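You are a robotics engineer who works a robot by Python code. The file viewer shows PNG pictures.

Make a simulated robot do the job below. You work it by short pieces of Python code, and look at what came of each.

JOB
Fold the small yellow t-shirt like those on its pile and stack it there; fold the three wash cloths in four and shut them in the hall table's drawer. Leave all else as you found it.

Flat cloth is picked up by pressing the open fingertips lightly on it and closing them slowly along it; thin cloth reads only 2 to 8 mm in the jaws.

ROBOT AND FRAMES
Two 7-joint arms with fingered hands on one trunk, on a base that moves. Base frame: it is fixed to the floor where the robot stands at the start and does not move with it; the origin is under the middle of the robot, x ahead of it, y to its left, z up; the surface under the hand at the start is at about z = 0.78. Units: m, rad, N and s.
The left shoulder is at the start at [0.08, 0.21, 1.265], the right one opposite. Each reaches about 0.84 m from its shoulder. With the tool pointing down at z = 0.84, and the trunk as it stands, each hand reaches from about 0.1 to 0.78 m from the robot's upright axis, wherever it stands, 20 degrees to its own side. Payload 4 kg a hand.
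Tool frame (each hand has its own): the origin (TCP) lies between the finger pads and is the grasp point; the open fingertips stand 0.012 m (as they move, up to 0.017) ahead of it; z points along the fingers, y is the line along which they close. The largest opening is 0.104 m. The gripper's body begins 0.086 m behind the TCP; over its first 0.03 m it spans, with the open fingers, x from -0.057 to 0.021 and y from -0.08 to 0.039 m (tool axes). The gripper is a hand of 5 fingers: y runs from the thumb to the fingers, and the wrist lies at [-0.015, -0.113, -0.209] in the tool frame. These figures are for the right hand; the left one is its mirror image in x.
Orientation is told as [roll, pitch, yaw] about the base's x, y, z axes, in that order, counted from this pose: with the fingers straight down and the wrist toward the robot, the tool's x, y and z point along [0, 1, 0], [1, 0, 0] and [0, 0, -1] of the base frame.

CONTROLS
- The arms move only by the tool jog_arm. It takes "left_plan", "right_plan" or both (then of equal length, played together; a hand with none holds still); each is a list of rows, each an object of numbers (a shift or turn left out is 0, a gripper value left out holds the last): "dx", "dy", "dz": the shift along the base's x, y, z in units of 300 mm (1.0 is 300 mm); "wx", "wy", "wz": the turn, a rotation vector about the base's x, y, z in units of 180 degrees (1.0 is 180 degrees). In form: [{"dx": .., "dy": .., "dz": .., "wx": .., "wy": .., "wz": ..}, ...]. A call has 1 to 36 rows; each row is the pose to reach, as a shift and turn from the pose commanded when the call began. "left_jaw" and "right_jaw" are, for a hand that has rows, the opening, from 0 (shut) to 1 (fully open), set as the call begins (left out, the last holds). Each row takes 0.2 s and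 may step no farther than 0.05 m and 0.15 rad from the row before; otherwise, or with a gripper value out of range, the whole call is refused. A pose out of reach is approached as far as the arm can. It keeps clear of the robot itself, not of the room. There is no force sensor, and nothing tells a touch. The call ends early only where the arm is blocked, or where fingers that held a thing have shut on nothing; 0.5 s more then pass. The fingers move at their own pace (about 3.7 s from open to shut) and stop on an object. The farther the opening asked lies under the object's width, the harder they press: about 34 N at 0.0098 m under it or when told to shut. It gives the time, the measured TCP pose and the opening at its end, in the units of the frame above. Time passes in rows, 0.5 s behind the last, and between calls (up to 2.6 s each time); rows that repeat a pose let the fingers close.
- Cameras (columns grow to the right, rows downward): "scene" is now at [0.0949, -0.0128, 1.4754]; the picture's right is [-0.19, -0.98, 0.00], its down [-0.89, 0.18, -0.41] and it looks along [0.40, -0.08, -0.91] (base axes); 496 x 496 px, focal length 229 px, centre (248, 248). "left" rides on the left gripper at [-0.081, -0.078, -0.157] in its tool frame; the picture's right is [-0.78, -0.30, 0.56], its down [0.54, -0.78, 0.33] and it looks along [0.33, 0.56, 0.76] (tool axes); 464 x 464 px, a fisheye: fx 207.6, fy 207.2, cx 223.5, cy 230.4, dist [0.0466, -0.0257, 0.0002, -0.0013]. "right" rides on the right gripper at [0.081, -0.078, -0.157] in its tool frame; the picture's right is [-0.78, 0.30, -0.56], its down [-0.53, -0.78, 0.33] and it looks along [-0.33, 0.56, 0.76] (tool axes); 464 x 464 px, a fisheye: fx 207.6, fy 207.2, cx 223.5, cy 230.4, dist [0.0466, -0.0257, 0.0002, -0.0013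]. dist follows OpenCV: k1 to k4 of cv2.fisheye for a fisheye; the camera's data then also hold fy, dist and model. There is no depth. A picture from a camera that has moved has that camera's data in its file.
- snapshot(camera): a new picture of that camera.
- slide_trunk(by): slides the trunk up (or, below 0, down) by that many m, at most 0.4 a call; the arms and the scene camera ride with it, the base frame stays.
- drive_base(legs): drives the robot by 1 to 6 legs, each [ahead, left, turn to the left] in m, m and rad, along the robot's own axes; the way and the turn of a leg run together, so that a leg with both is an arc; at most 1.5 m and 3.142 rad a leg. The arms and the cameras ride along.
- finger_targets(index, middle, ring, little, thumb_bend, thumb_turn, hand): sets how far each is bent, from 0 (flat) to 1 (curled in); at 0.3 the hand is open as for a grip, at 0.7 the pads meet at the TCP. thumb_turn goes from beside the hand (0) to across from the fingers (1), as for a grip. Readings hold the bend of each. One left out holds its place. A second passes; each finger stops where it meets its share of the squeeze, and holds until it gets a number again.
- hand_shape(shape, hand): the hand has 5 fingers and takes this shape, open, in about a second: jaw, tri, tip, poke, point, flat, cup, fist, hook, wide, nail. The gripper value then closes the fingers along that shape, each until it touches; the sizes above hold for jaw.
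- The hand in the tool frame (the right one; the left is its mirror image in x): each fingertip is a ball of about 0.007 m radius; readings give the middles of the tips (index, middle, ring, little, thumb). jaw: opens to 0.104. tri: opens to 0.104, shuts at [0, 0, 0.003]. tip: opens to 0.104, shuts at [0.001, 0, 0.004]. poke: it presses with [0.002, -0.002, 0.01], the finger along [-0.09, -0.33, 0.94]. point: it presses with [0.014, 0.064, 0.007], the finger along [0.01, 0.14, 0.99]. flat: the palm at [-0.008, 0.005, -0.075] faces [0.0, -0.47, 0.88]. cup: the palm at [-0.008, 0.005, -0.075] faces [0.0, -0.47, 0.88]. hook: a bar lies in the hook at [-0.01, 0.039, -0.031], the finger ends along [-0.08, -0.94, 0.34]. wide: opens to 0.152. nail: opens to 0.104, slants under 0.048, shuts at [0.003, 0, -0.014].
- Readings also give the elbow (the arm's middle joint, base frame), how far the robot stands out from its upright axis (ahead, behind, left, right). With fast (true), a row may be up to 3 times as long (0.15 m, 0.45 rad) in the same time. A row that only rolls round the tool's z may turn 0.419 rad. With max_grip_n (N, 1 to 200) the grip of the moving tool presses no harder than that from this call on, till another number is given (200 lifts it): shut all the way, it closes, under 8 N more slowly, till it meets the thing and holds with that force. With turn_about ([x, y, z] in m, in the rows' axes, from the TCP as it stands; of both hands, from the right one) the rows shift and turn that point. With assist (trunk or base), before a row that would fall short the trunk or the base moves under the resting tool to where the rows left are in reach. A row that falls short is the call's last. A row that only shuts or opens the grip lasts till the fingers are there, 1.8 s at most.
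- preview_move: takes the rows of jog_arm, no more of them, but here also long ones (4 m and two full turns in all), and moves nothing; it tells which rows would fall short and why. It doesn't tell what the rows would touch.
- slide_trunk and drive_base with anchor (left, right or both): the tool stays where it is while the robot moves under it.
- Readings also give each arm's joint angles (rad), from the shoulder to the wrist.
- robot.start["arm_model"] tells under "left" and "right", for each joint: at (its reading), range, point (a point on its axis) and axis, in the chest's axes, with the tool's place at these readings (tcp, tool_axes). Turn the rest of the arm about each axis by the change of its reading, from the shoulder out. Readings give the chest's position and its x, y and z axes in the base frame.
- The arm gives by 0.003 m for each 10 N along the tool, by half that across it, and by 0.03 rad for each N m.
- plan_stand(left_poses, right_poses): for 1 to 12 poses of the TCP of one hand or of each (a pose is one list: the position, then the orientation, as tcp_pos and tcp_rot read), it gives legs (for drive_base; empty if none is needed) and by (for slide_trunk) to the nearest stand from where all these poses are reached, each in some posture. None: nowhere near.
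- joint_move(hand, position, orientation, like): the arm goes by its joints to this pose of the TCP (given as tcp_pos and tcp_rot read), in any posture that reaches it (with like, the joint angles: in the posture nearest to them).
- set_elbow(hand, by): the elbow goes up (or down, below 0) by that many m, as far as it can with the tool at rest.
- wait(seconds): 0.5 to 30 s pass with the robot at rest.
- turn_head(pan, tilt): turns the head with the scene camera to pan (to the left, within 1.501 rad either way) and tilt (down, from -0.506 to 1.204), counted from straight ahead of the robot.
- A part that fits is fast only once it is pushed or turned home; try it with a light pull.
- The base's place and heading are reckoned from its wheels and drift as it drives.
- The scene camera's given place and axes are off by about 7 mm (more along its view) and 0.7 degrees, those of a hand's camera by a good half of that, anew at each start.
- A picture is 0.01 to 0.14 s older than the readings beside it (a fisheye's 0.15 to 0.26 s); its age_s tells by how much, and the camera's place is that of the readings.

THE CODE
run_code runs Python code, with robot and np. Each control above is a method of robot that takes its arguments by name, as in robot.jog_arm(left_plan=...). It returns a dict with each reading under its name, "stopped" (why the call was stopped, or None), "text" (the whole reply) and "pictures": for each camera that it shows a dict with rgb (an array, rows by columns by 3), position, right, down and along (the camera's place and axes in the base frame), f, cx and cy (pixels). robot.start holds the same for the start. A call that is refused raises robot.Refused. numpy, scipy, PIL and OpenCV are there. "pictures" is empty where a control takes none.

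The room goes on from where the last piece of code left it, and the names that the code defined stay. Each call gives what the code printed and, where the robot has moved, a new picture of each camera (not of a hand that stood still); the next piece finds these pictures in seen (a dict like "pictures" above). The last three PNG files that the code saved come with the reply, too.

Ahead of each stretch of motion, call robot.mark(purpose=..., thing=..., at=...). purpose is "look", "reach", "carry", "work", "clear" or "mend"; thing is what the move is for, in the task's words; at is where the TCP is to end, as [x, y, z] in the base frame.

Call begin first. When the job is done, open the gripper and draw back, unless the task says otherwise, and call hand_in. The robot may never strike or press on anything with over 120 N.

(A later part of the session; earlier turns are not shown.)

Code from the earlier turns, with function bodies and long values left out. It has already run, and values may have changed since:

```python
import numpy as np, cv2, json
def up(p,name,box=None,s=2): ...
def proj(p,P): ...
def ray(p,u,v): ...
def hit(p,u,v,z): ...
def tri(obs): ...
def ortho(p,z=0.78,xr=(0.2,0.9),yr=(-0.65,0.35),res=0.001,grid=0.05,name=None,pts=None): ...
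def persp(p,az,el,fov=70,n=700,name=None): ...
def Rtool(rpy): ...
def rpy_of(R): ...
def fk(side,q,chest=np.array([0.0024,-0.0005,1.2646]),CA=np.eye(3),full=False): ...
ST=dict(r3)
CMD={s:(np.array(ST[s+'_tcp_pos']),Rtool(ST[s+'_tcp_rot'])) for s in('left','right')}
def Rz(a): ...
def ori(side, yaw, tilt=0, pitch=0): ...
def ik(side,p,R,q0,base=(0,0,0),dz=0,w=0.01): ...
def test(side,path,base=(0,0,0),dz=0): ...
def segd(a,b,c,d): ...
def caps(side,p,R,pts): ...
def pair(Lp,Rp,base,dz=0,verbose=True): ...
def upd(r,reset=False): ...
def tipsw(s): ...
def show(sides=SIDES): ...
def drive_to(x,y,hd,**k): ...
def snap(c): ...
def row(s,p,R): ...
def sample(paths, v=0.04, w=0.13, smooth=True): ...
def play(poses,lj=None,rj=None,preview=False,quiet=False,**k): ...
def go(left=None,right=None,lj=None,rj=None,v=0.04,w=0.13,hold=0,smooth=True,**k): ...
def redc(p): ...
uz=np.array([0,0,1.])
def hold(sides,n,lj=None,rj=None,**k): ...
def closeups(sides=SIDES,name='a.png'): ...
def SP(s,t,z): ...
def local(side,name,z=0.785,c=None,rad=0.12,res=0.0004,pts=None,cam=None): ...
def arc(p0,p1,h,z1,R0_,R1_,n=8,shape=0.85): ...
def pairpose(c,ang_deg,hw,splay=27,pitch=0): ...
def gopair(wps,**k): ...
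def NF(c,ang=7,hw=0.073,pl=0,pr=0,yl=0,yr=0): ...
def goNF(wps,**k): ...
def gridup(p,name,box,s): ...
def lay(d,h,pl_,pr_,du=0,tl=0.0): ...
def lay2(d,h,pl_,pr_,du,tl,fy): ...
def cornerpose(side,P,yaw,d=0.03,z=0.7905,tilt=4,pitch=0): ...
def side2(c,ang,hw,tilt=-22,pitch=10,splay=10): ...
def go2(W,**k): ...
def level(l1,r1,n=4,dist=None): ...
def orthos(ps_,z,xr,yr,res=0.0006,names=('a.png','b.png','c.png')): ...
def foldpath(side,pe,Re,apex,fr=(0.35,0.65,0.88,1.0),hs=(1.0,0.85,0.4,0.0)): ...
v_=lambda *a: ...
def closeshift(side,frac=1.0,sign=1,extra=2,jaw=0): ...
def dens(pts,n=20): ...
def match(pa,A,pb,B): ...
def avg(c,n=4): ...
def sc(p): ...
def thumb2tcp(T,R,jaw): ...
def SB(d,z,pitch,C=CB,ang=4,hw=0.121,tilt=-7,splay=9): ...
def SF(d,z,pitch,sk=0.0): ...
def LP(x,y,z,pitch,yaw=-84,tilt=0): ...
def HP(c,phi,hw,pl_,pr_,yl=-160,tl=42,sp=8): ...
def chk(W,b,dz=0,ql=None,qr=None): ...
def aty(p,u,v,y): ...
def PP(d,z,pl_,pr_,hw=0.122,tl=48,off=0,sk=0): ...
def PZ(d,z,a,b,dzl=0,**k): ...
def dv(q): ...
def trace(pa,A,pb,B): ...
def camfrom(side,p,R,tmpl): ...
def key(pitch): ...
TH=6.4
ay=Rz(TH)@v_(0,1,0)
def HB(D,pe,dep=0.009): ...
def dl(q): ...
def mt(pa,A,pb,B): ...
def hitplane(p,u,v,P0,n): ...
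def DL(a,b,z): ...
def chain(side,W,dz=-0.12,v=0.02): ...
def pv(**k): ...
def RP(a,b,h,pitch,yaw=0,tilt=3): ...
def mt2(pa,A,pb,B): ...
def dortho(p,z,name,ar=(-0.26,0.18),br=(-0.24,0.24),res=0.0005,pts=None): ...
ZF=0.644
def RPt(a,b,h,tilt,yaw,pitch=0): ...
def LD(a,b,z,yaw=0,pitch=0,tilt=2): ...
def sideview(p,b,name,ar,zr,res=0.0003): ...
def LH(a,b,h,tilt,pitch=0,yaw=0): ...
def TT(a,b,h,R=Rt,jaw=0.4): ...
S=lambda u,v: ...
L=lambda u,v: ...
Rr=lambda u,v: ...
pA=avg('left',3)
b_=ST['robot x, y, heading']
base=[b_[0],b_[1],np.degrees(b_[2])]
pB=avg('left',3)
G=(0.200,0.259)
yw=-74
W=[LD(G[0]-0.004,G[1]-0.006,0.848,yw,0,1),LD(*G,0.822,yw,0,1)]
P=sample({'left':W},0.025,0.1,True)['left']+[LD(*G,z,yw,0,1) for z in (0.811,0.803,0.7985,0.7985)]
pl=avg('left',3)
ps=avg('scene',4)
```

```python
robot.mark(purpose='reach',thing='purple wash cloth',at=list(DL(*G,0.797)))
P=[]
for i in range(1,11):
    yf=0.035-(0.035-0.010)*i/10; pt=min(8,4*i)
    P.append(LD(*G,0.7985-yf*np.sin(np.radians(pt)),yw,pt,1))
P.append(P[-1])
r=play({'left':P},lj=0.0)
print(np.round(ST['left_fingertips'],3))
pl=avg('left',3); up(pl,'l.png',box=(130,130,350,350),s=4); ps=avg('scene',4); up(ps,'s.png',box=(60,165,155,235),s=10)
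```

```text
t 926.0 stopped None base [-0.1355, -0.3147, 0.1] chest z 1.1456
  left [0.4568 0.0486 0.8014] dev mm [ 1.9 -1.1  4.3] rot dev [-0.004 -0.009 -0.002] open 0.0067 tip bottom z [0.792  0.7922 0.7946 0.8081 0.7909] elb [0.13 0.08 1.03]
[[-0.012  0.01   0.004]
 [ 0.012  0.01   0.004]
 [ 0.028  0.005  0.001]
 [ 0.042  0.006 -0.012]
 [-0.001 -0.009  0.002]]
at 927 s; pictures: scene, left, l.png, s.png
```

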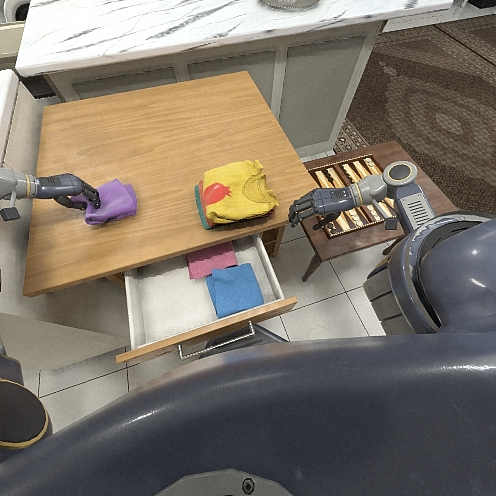

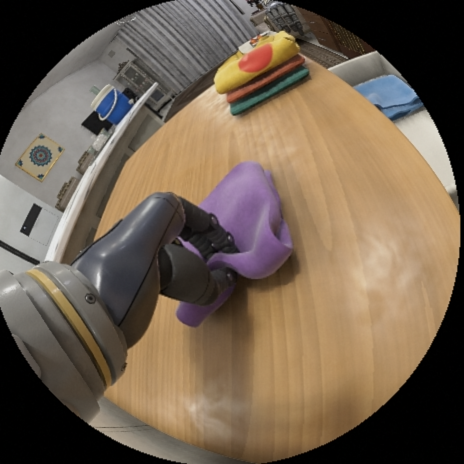

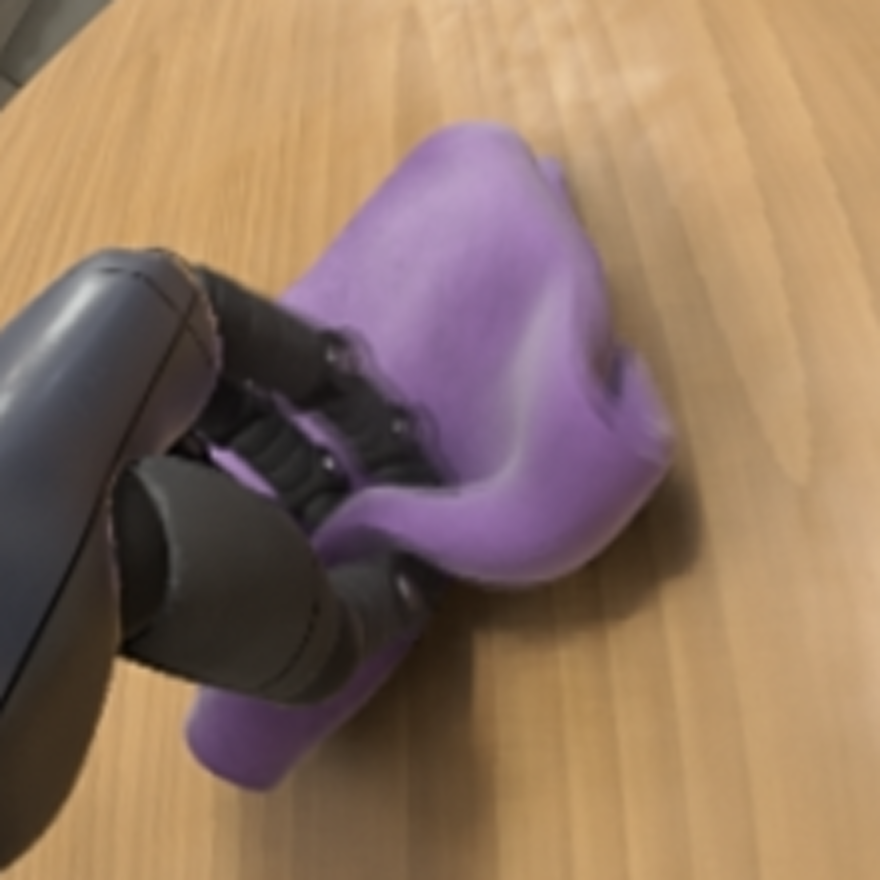

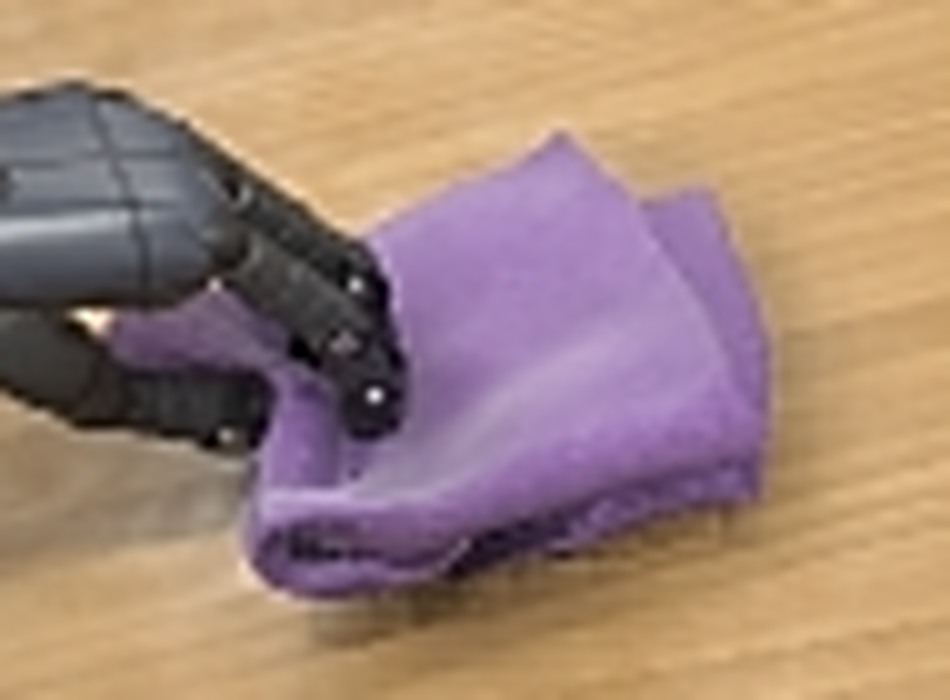

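```python
robot.mark(purpose='carry',thing='purple wash cloth',at=list(DL(0.12,0.17,0.955)))
W=[LD(0.200,0.257,0.822,yw,8,1),LD(0.202,0.243,0.862,yw,8,1),LD(0.202,0.215,0.905,yw-2,6,1),LD(0.19,0.185,0.945,yw-5,3,1),LD(0.14,0.16,0.962,-84,0,1)]
pv(left=W)
r=go(left=W,v=0.028)
print(np.round(ST['left_fingertips'],3))
pl=avg('left',3); up(pl,'l.png',box=(130,150,350,370),s=4); ps=avg('scene',4); up(ps,'s.png',box=(60,140,175,235),s=8)
pr=avg('right',3); up(pr,'r.png',box=(210,90,330,210),s=7)
```

```text
7 every row is in reach
t 928.9 stopped None base [-0.1355, -0.3147, 0.1] chest z 1.1459
  left [ 0.4054 -0.0554  0.9625] dev mm [-0.9 -0.   0.5] rot dev [-0.005 -0.003  0.001] open 0.0029 tip bottom z [0.9528 0.9507 0.9543 0.9687 0.9539] elb [0.12 0.11 1.06]
[[-0.006  0.009  0.003]
 [ 0.008  0.009  0.005]
 [ 0.028  0.004  0.002]
 [ 0.042  0.004 -0.012]
 [ 0.    -0.008  0.002]]
at 932 s; pictures: scene, left, l.png, s.png, r.png
```

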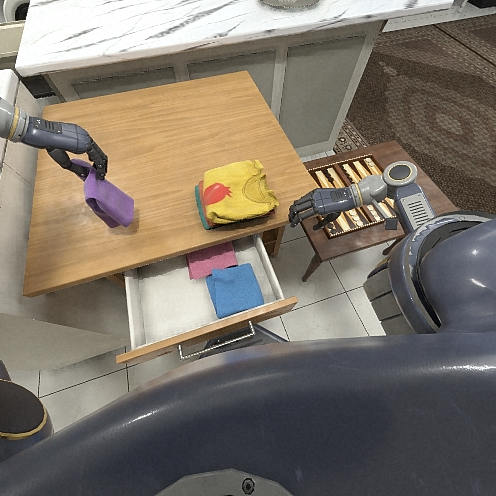

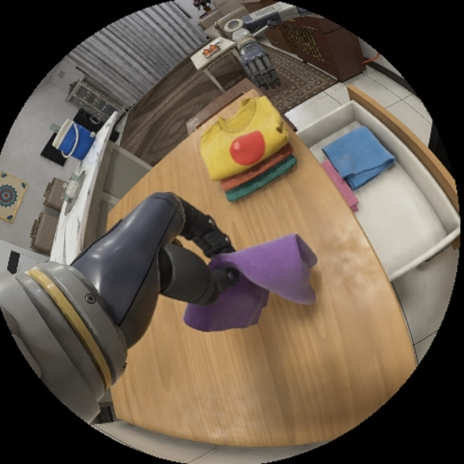

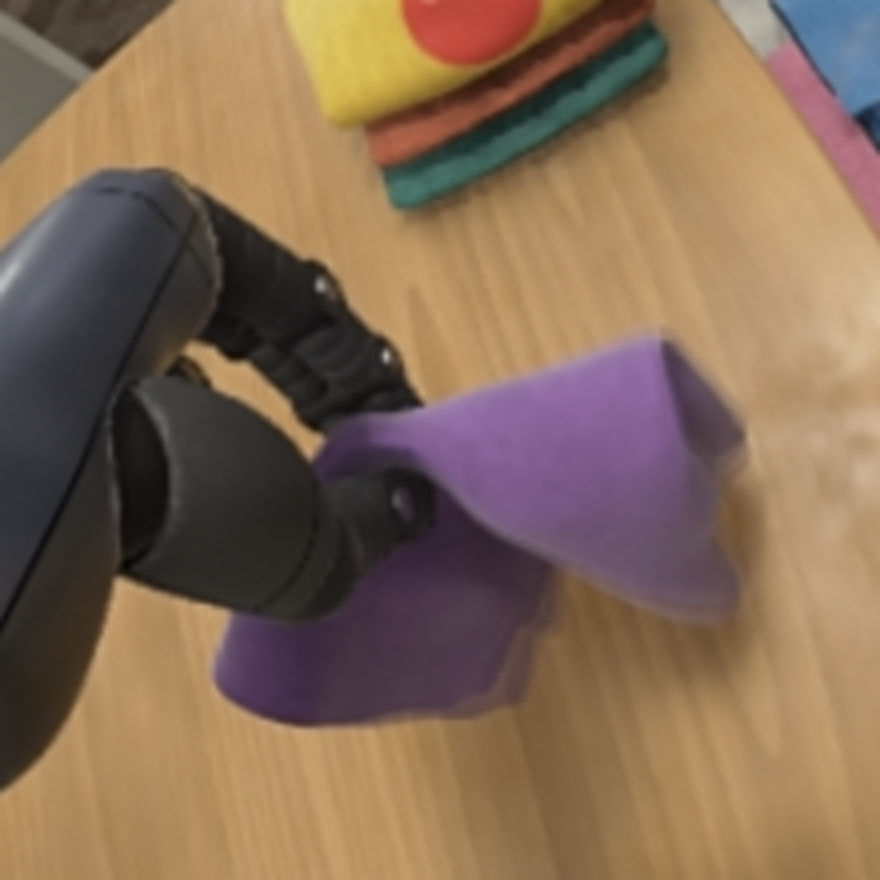

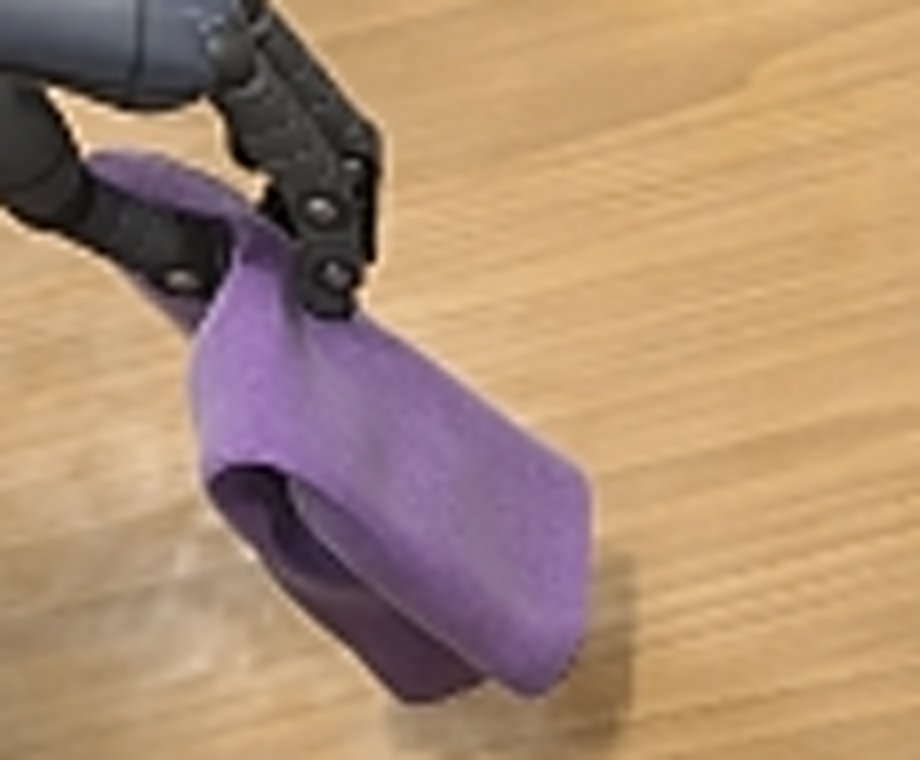

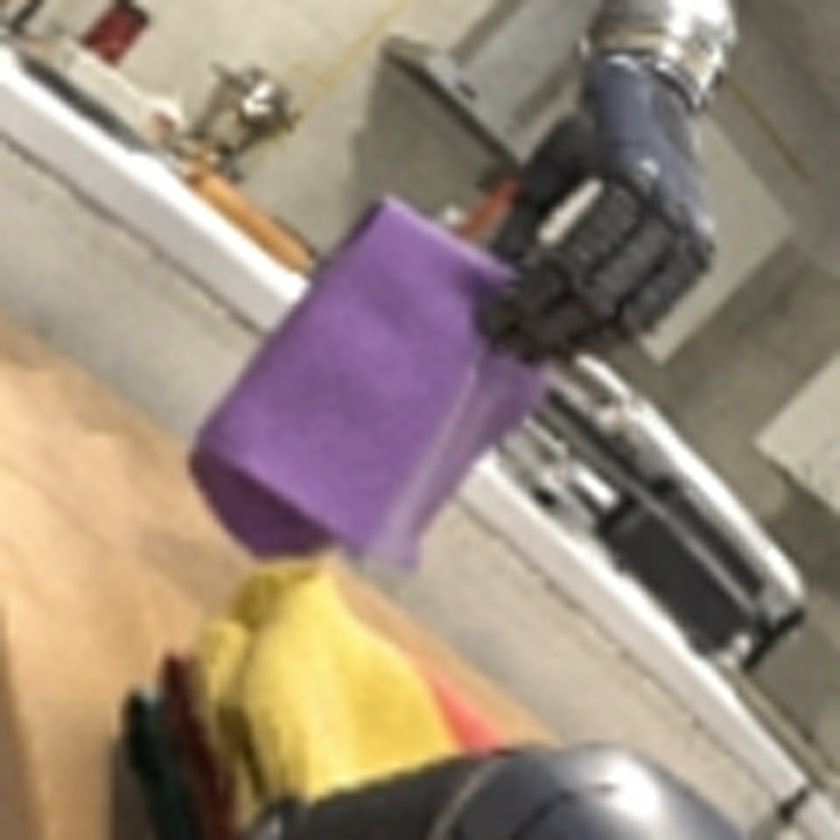

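```python
pl=avg('left',4); ps=avg('scene',6); pr=avg('right',8)
up(pl,'l.png',box=(170,210,340,350),s=6); up(ps,'s.png',box=(60,150,150,235),s=10)
sideview(pr,0.16,'v.png',ar=(0.0,0.28),zr=(0.76,1.02),res=0.0004)
print(dl(np.array(pr['position'])),dl(np.array(pl['position'])),dl(np.array(ps['position'])))
```

```text
[-0.17  -0.436  0.927] [0.049 0.229 1.118] [-0.333 -0.058  1.359]
at 932 s; pictures: l.png, s.png, v.png
```

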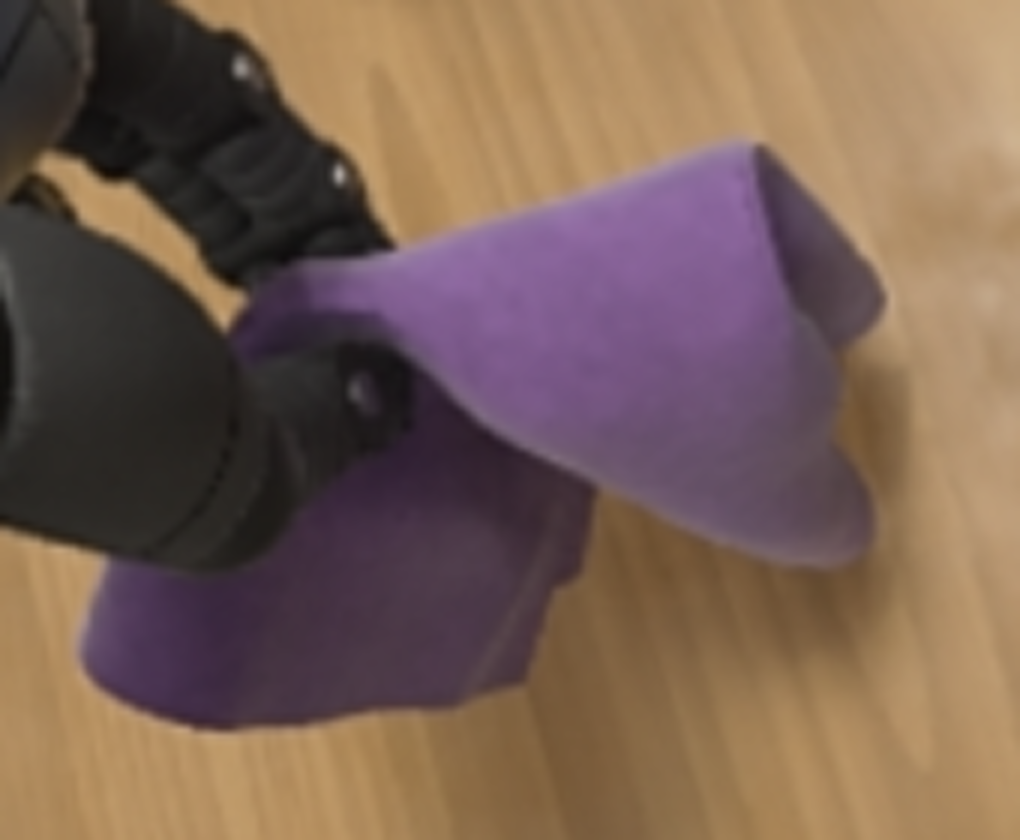

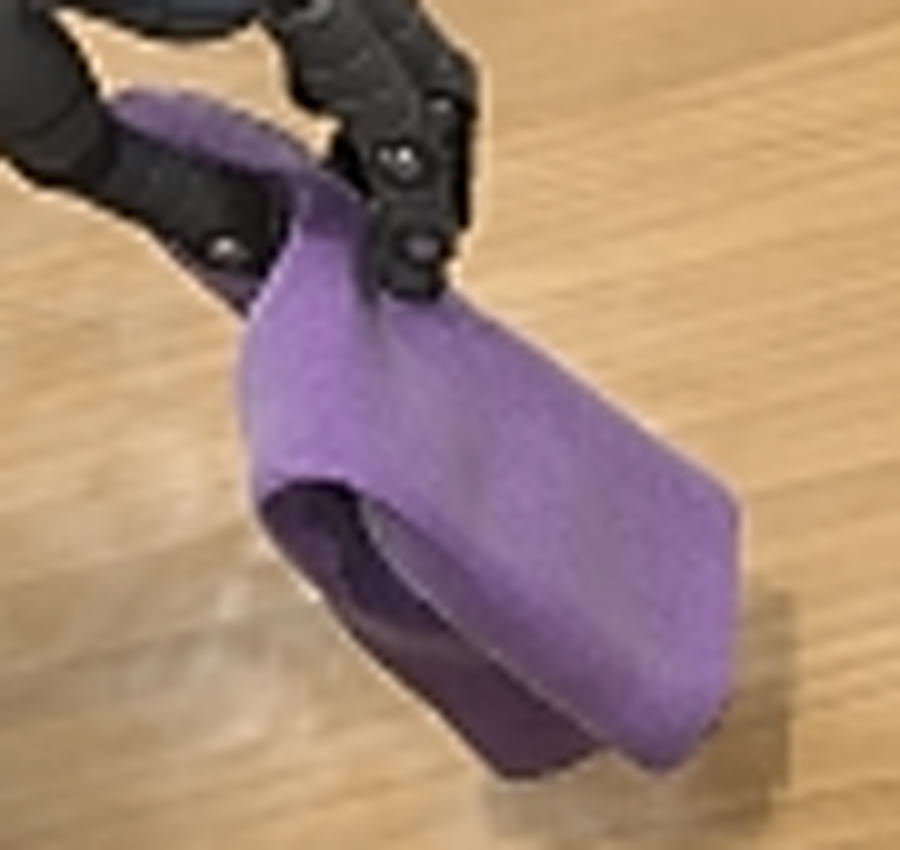

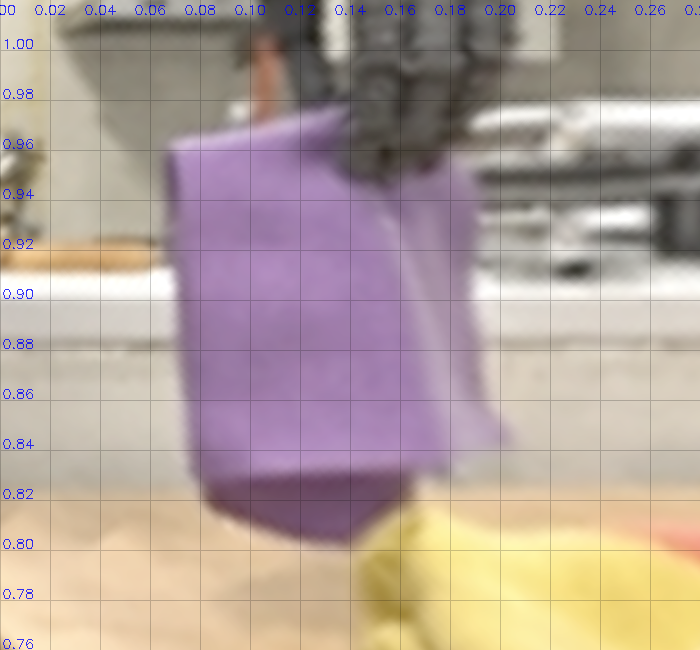

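```python
A0=-0.118
W=[LD(0.03,0.11,0.962,-84,0,1),LD(-0.075,0.045,0.957,-84,2,1),LD(A0+0.003,0.0,0.925,-84,4,1),LH(A0,-0.025,0.205,1,6,-84)]
LAY=[LH(A0,b,h,1,p,-84) for b,h,p in [(-0.022,0.182,8),(0.003,0.155,10),(0.04,0.12,12),(0.08,0.082,12),(0.115,0.052,9),(0.135,0.040,5)]]
pv(left=W+LAY)
robot.mark(purpose='carry',thing='purple wash cloth',at=list(LAY[-1][0]))
r=go(left=W,v=0.03)
pl=avg('left',4); ps=avg('scene',6); pr=avg('right',6)
up(pl,'l.png',box=(150,190,370,390),s=4); up(ps,'s.png',box=(110,220,290,350),s=5)
sideview(pr,-0.02,'v.png',ar=(-0.26,0.02),zr=(0.62,0.9),res=0.0004)
```

```text
18 every row is in reach
t 934.9 stopped None base [-0.1355, -0.3147, 0.1] chest z 1.1448
  left [ 0.1706 -0.2684  0.849 ] dev mm [ 0.1 -0.4  0. ] rot dev [ 0.002 -0.001  0.002] open 0.0019 tip bottom z [0.8389 0.8362 0.8419 0.8556 0.8394] elb [-0.01  0.08  0.91]
at 936 s; pictures: scene, left, l.png, s.png, v.png
```

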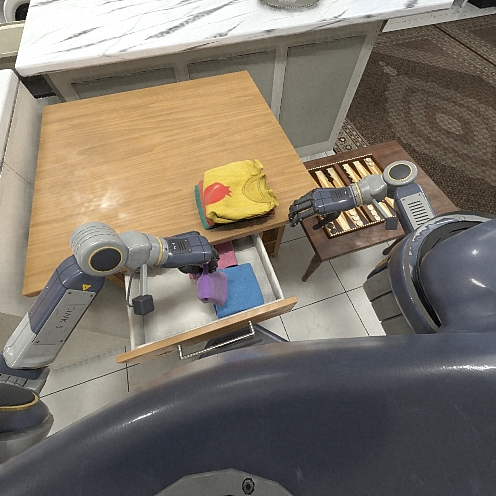

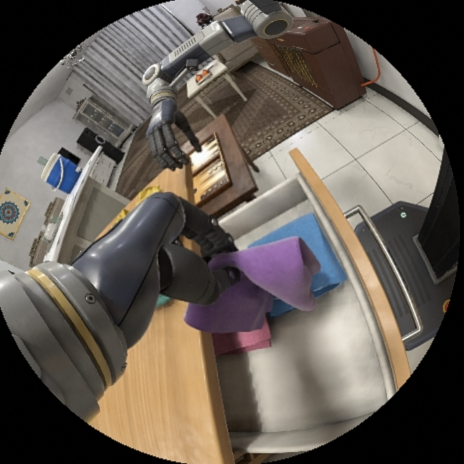

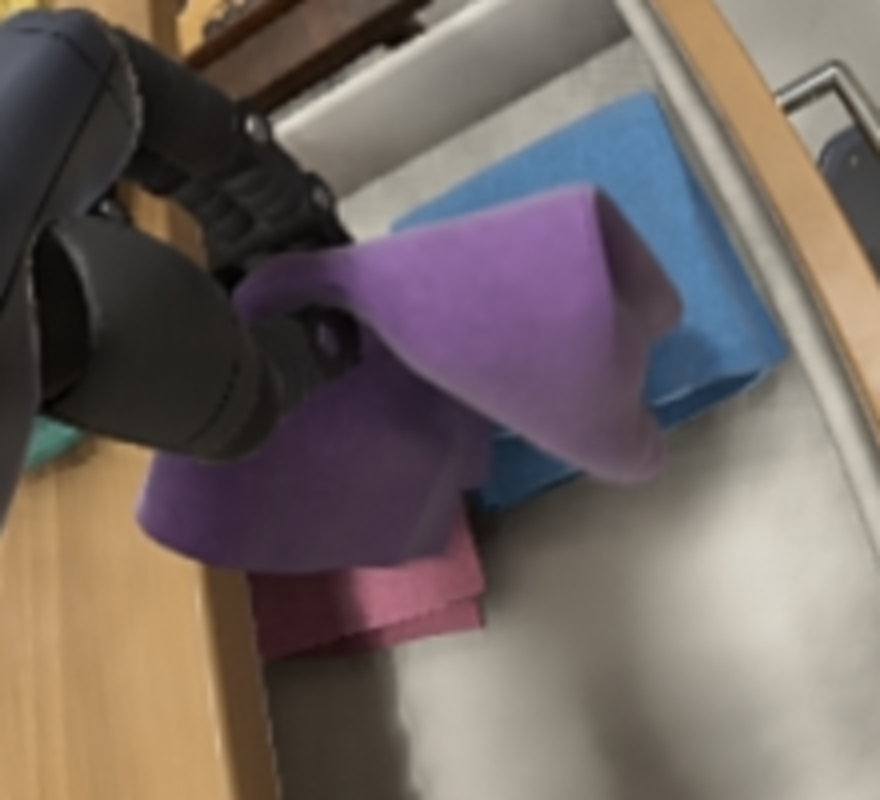

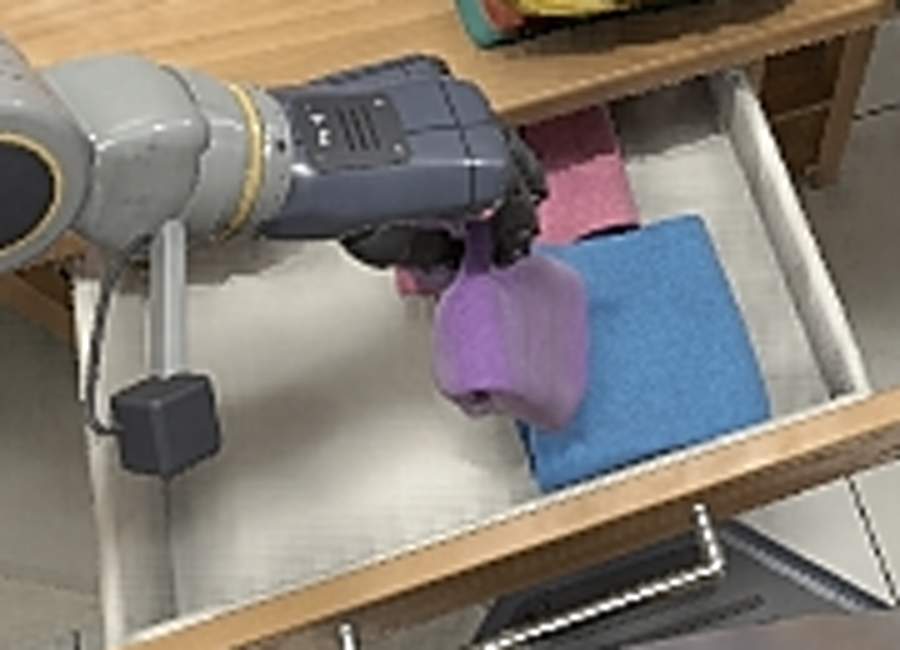

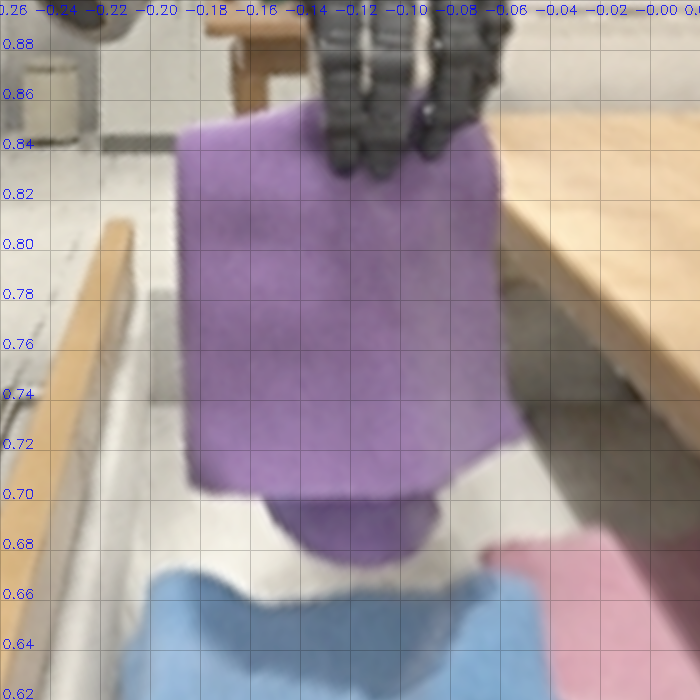

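```python
up(pl,'l.png',box=(230,230,340,350),s=8)
for z in (0.69,0.70,0.72):
    print(z,[np.round(dl(hit(pl,150+u/4,190+v/4,z))[:2],3) for u,v in [(660,460),(630,482),(590,470),(680,310),(490,485),(460,505),(448,548),(395,562)]])
print(dl(np.array(pl['position'])))
pr=avg('right',8); sideview(pr,-0.02,'v.png',ar=(-0.22,-0.02),zr=(0.64,0.78),res=0.0002)
```

```text
0.69 [array([-0.153,  0.006]), array([-0.14 ,  0.009]), array([-0.127, -0.001]), array([-0.18 , -0.044]), array([-0.087, -0.009]), array([-0.072, -0.005]), array([-0.063,  0.01 ]), array([-0.038,  0.01 ])]
0.7 [array([-0.155,  0.007]), array([-0.143,  0.011]), array([-0.13 ,  0.001]), array([-0.181, -0.041]), array([-0.091, -0.006]), array([-0.077, -0.003]), array([-0.068,  0.012]), array([-0.044,  0.011])]
0.72 [array([-0.159,  0.011]), array([-0.147,  0.014]), array([-0.135,  0.005]), array([-0.183, -0.034]), array([-0.099, -0.002]), array([-0.086,  0.001]), array([-0.077,  0.015]), array([-0.055,  0.015])]
[-0.211  0.059  0.997]
at 936 s; pictures: l.png, v.png
```

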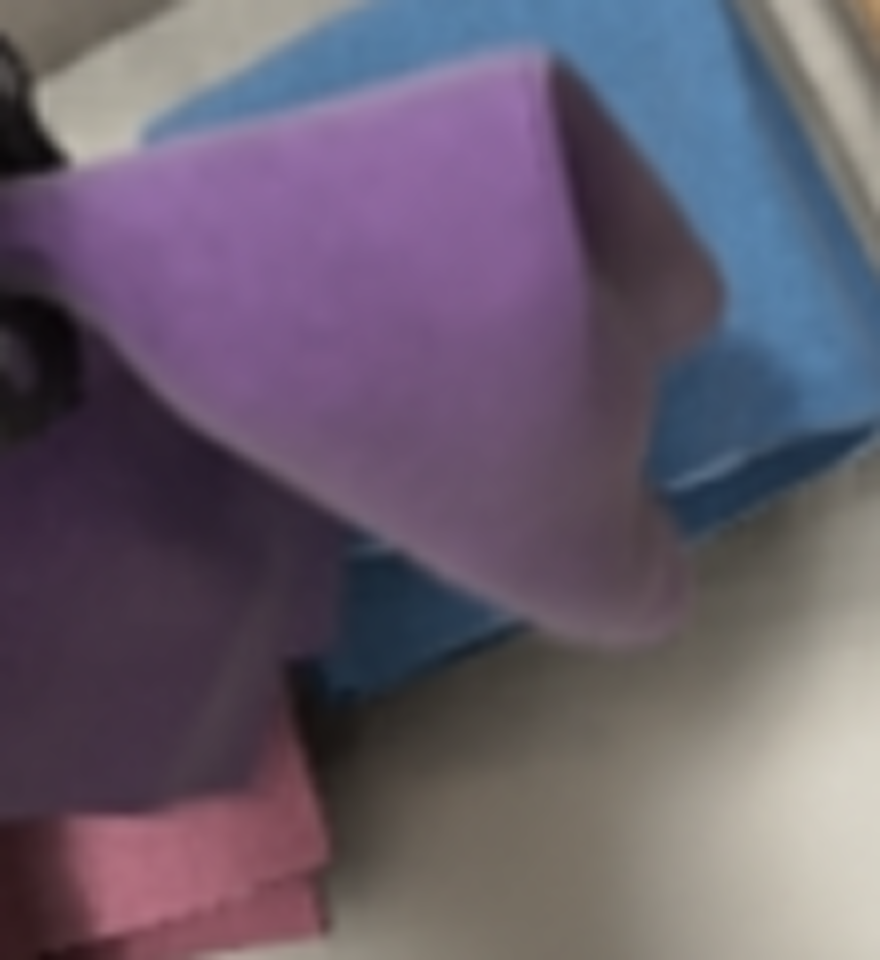

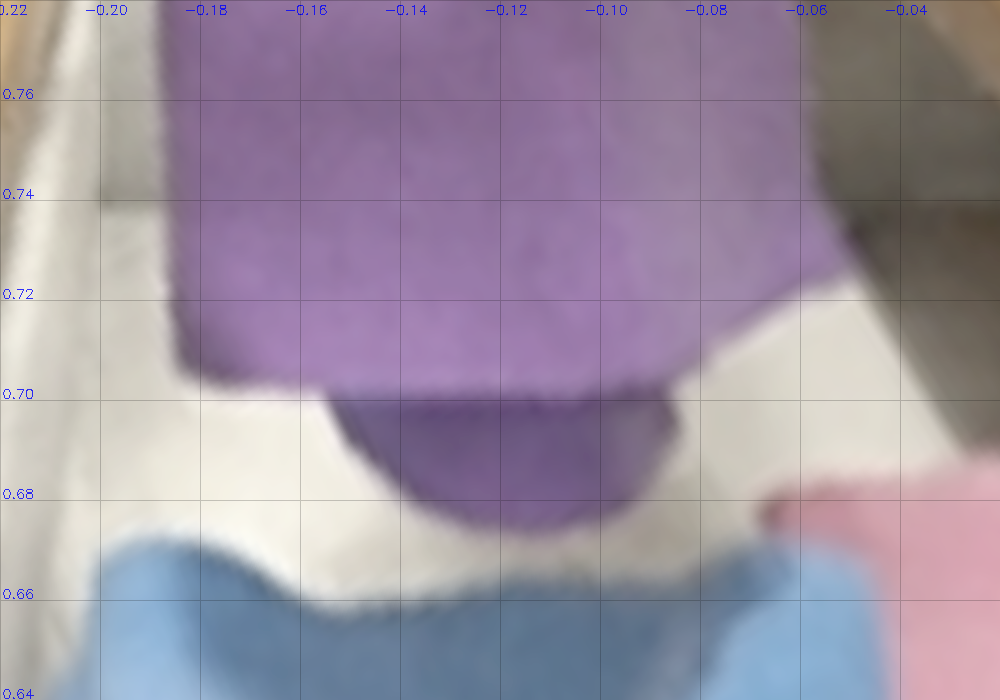

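```python
yl=-86
W=[LH(A0,0.06,0.21,1,-6,yl),LH(A0,0.13,0.208,1,-15,yl),LH(A0,0.157,0.19,1,-20,yl)]
LAY=[LH(A0,b,h,1,p,yl) for b,h,p in [(0.152,0.162,-25),(0.133,0.13,-28),(0.10,0.10,-30),(0.062,0.076,-30),(0.028,0.06,-28),(0.008,0.053,-25)]]
pv(left=W+LAY)
robot.mark(purpose='carry',thing='purple wash cloth',at=list(LAY[-1][0]))
r=go(left=W,v=0.025)
pl=avg('left',4); ps=avg('scene',6); pr=avg('right',6)
up(pl,'l.png',box=(150,190,370,390),s=4); up(ps,'s.png',box=(90,220,270,350),s=5)
sideview(pr,0.15,'v.png',ar=(-0.26,0.02),zr=(0.62,0.9),res=0.0004)
```

```text
12 every row is in reach
t 938.4 stopped None base [-0.1354, -0.3147, 0.1] chest z 1.1455
  left [ 0.1503 -0.0869  0.8338] dev mm [ 0.1  0.2 -0.2] rot dev [-0.003  0.001 -0.005] open 0.0014 tip bottom z [0.8194 0.8198 0.8262 0.8373 0.8278] elb [-0.05  0.15  0.97]
at 940 s; pictures: scene, left, l.png, s.png, v.png
```

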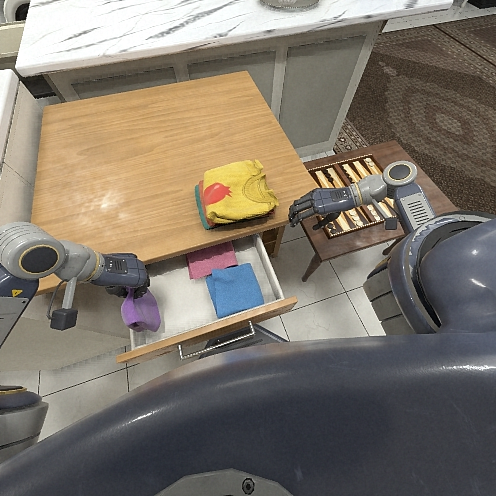

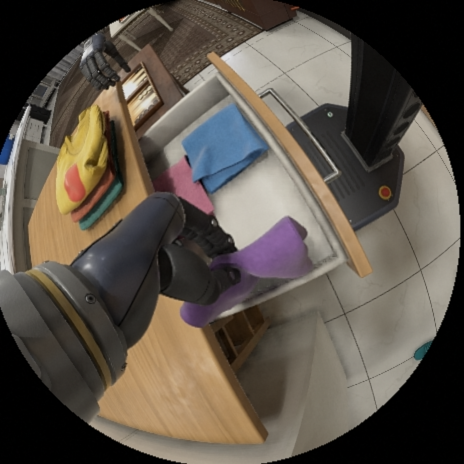

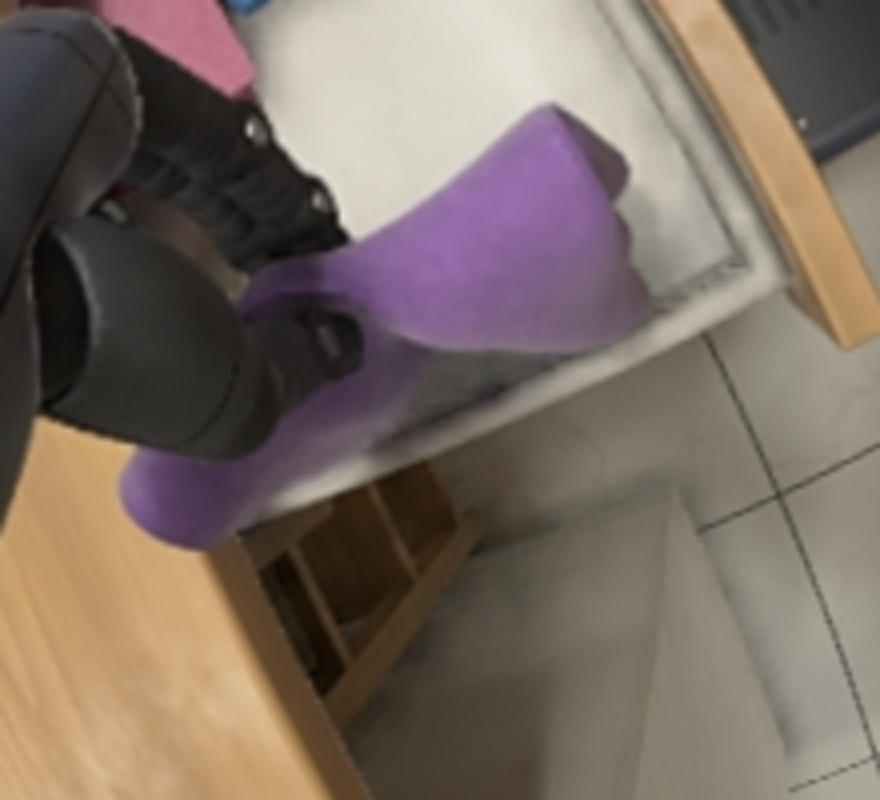

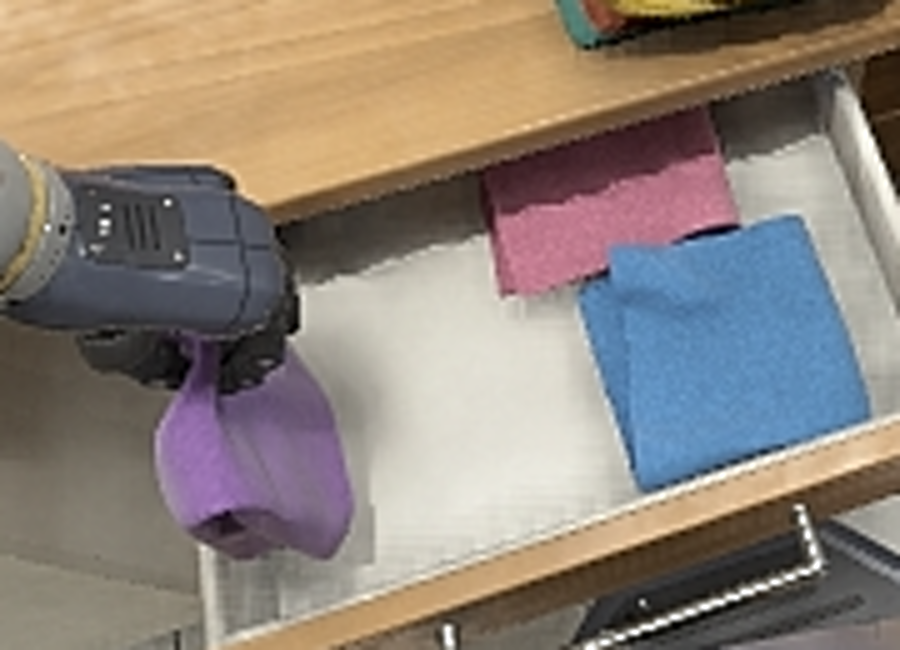

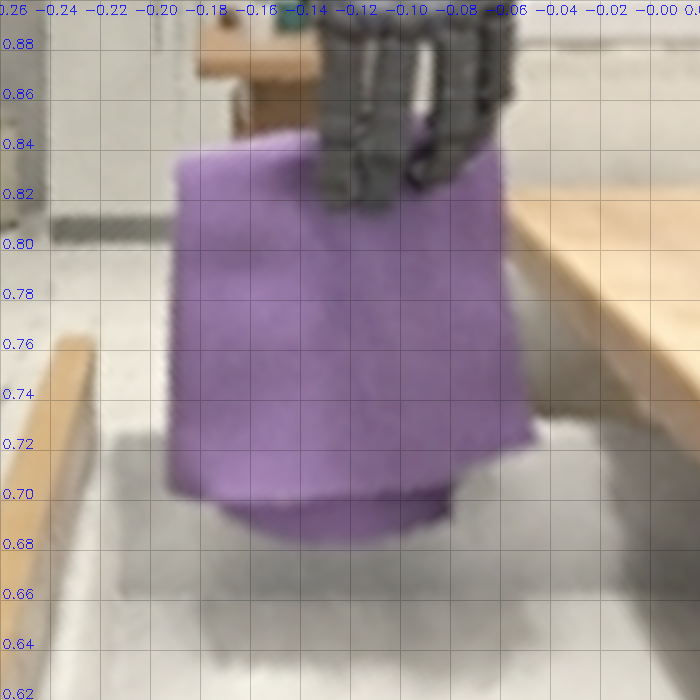

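```python
print(np.round(dl(hit(ps,90+335/5,220+555/5,0.705)),3),np.round(dl(hit(ps,90+352/5,220+490/5,0.705)),3))
robot.mark(purpose='carry',thing='purple wash cloth',at=list(LAY[-1][0]))
LAY=[LH(A0,b,h,1,p,yl) for b,h,p in [(0.155,0.162,-26),(0.138,0.135,-30),(0.105,0.112,-32),(0.065,0.087,-32),(0.03,0.067,-29),(0.008,0.056,-26)]]
r=go(left=LAY,v=0.02)
pl=avg('left',4); ps=avg('scene',6); pr=avg('right',6)
up(pl,'l.png',box=(150,190,390,410),s=4); up(ps,'s.png',box=(110,230,290,360),s=5)
sideview(pr,0.05,'v.png',ar=(-0.26,0.02),zr=(0.60,0.8),res=0.0004)
```

```text
[-0.183  0.152  0.705] [-0.151  0.138  0.705]
t 942.8 stopped None base [-0.1354, -0.3147, 0.1] chest z 1.1455
  left [ 0.1667 -0.2356  0.6997] dev mm [-0.1 -0.4 -0.3] rot dev [ 0.003 -0.004  0.002] open 0.0014 tip bottom z [0.6846 0.6843 0.692  0.7026 0.6947] elb [0.04 0.05 0.91]
at 943 s; pictures: scene, left, l.png, s.png, v.png
```

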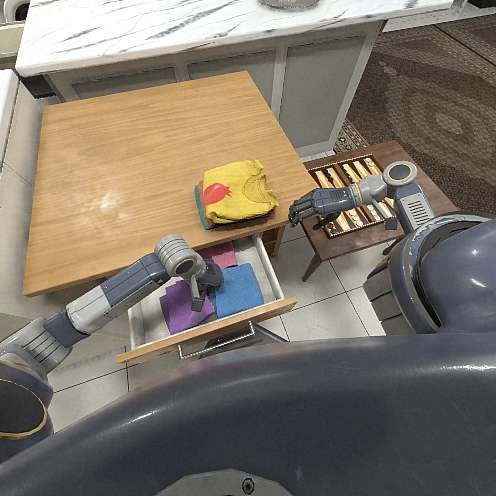

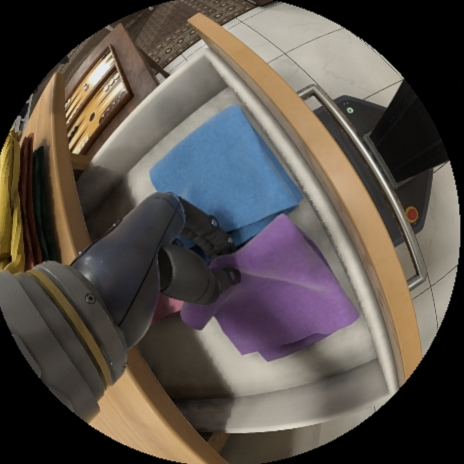

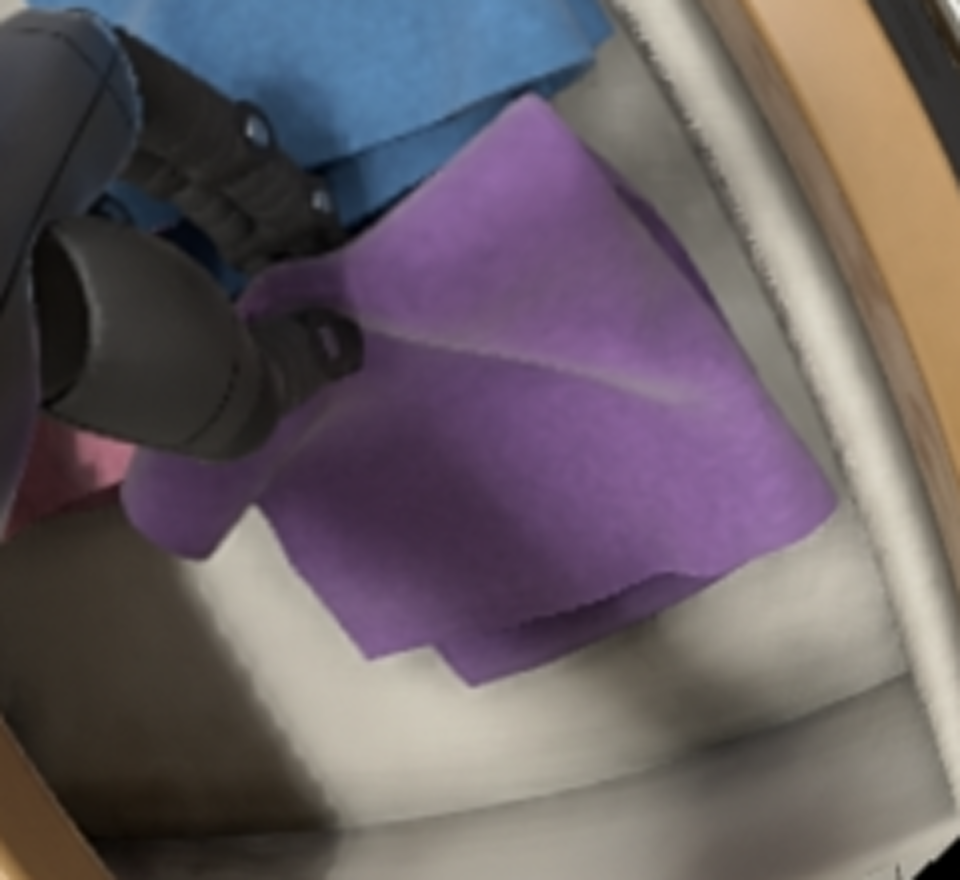

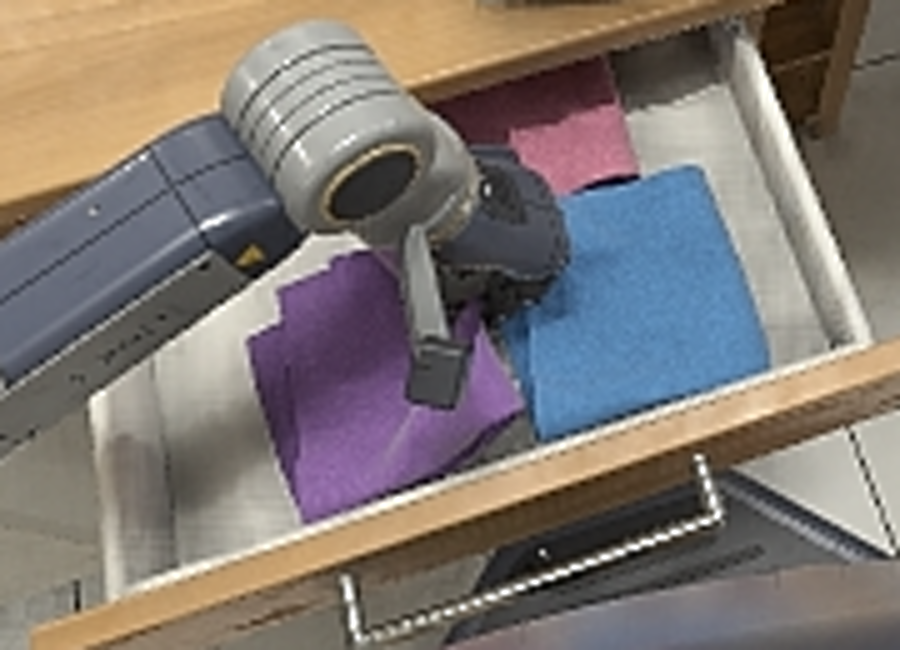

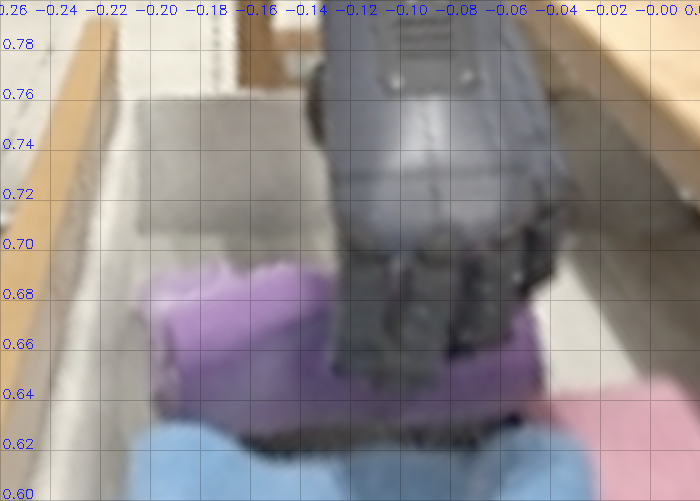

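```python
p0,Rl=CMD['left']
robot.mark(purpose='carry',thing='purple wash cloth',at=list(DL(A0,0.027,ZF+0.040)))
r=play({'left':[LH(A0,0.013,0.050,1,-27,yl),LH(A0,0.020,0.044,1,-27,yl),LH(A0,0.027,0.040,1,-27,yl)]},quiet=True)
p0,Rl=CMD['left']
robot.mark(purpose='clear',thing='purple wash cloth',at=list(DL(-0.135,0.07,ZF+0.13)))
W=[]
for i in range(1,9):
    f=i/8
    W.append((p0-Rl[:,1]*0.020*f-uz*0.007*f,Rl))
pe=W[-1][0]
W+=[(pe+uz*0.012-ay*0.002,Rl),(pe+uz*0.035,Rl)]
W+=[LH(-0.125,0.055,0.105,1,-23,yl),LH(-0.135,0.07,0.13,1,-19,yl)]
r=play({'left':W},lj=0.45)
pl=avg('left',4); ps=avg('scene',6); pr=avg('right',6)
up(pl,'l.png',box=(150,170,390,390),s=4); up(ps,'s.png',box=(110,230,290,360),s=5)
dortho(pl,ZF+0.012,'o.png',res=0.0006)
```

```text
t 946.7 stopped None base [-0.1355, -0.3147, 0.1] chest z 1.1455
  left [ 0.1427 -0.1755  0.7741] dev mm [-0.3 -0.   0.1] rot dev [-0.001 -0.003  0.001] open 0.0475 tip bottom z [0.7536 0.7537 0.7578 0.7685 0.7746] elb [-0.01  0.11  0.94]
at 947 s; pictures: scene, left, l.png, s.png, o.png
```

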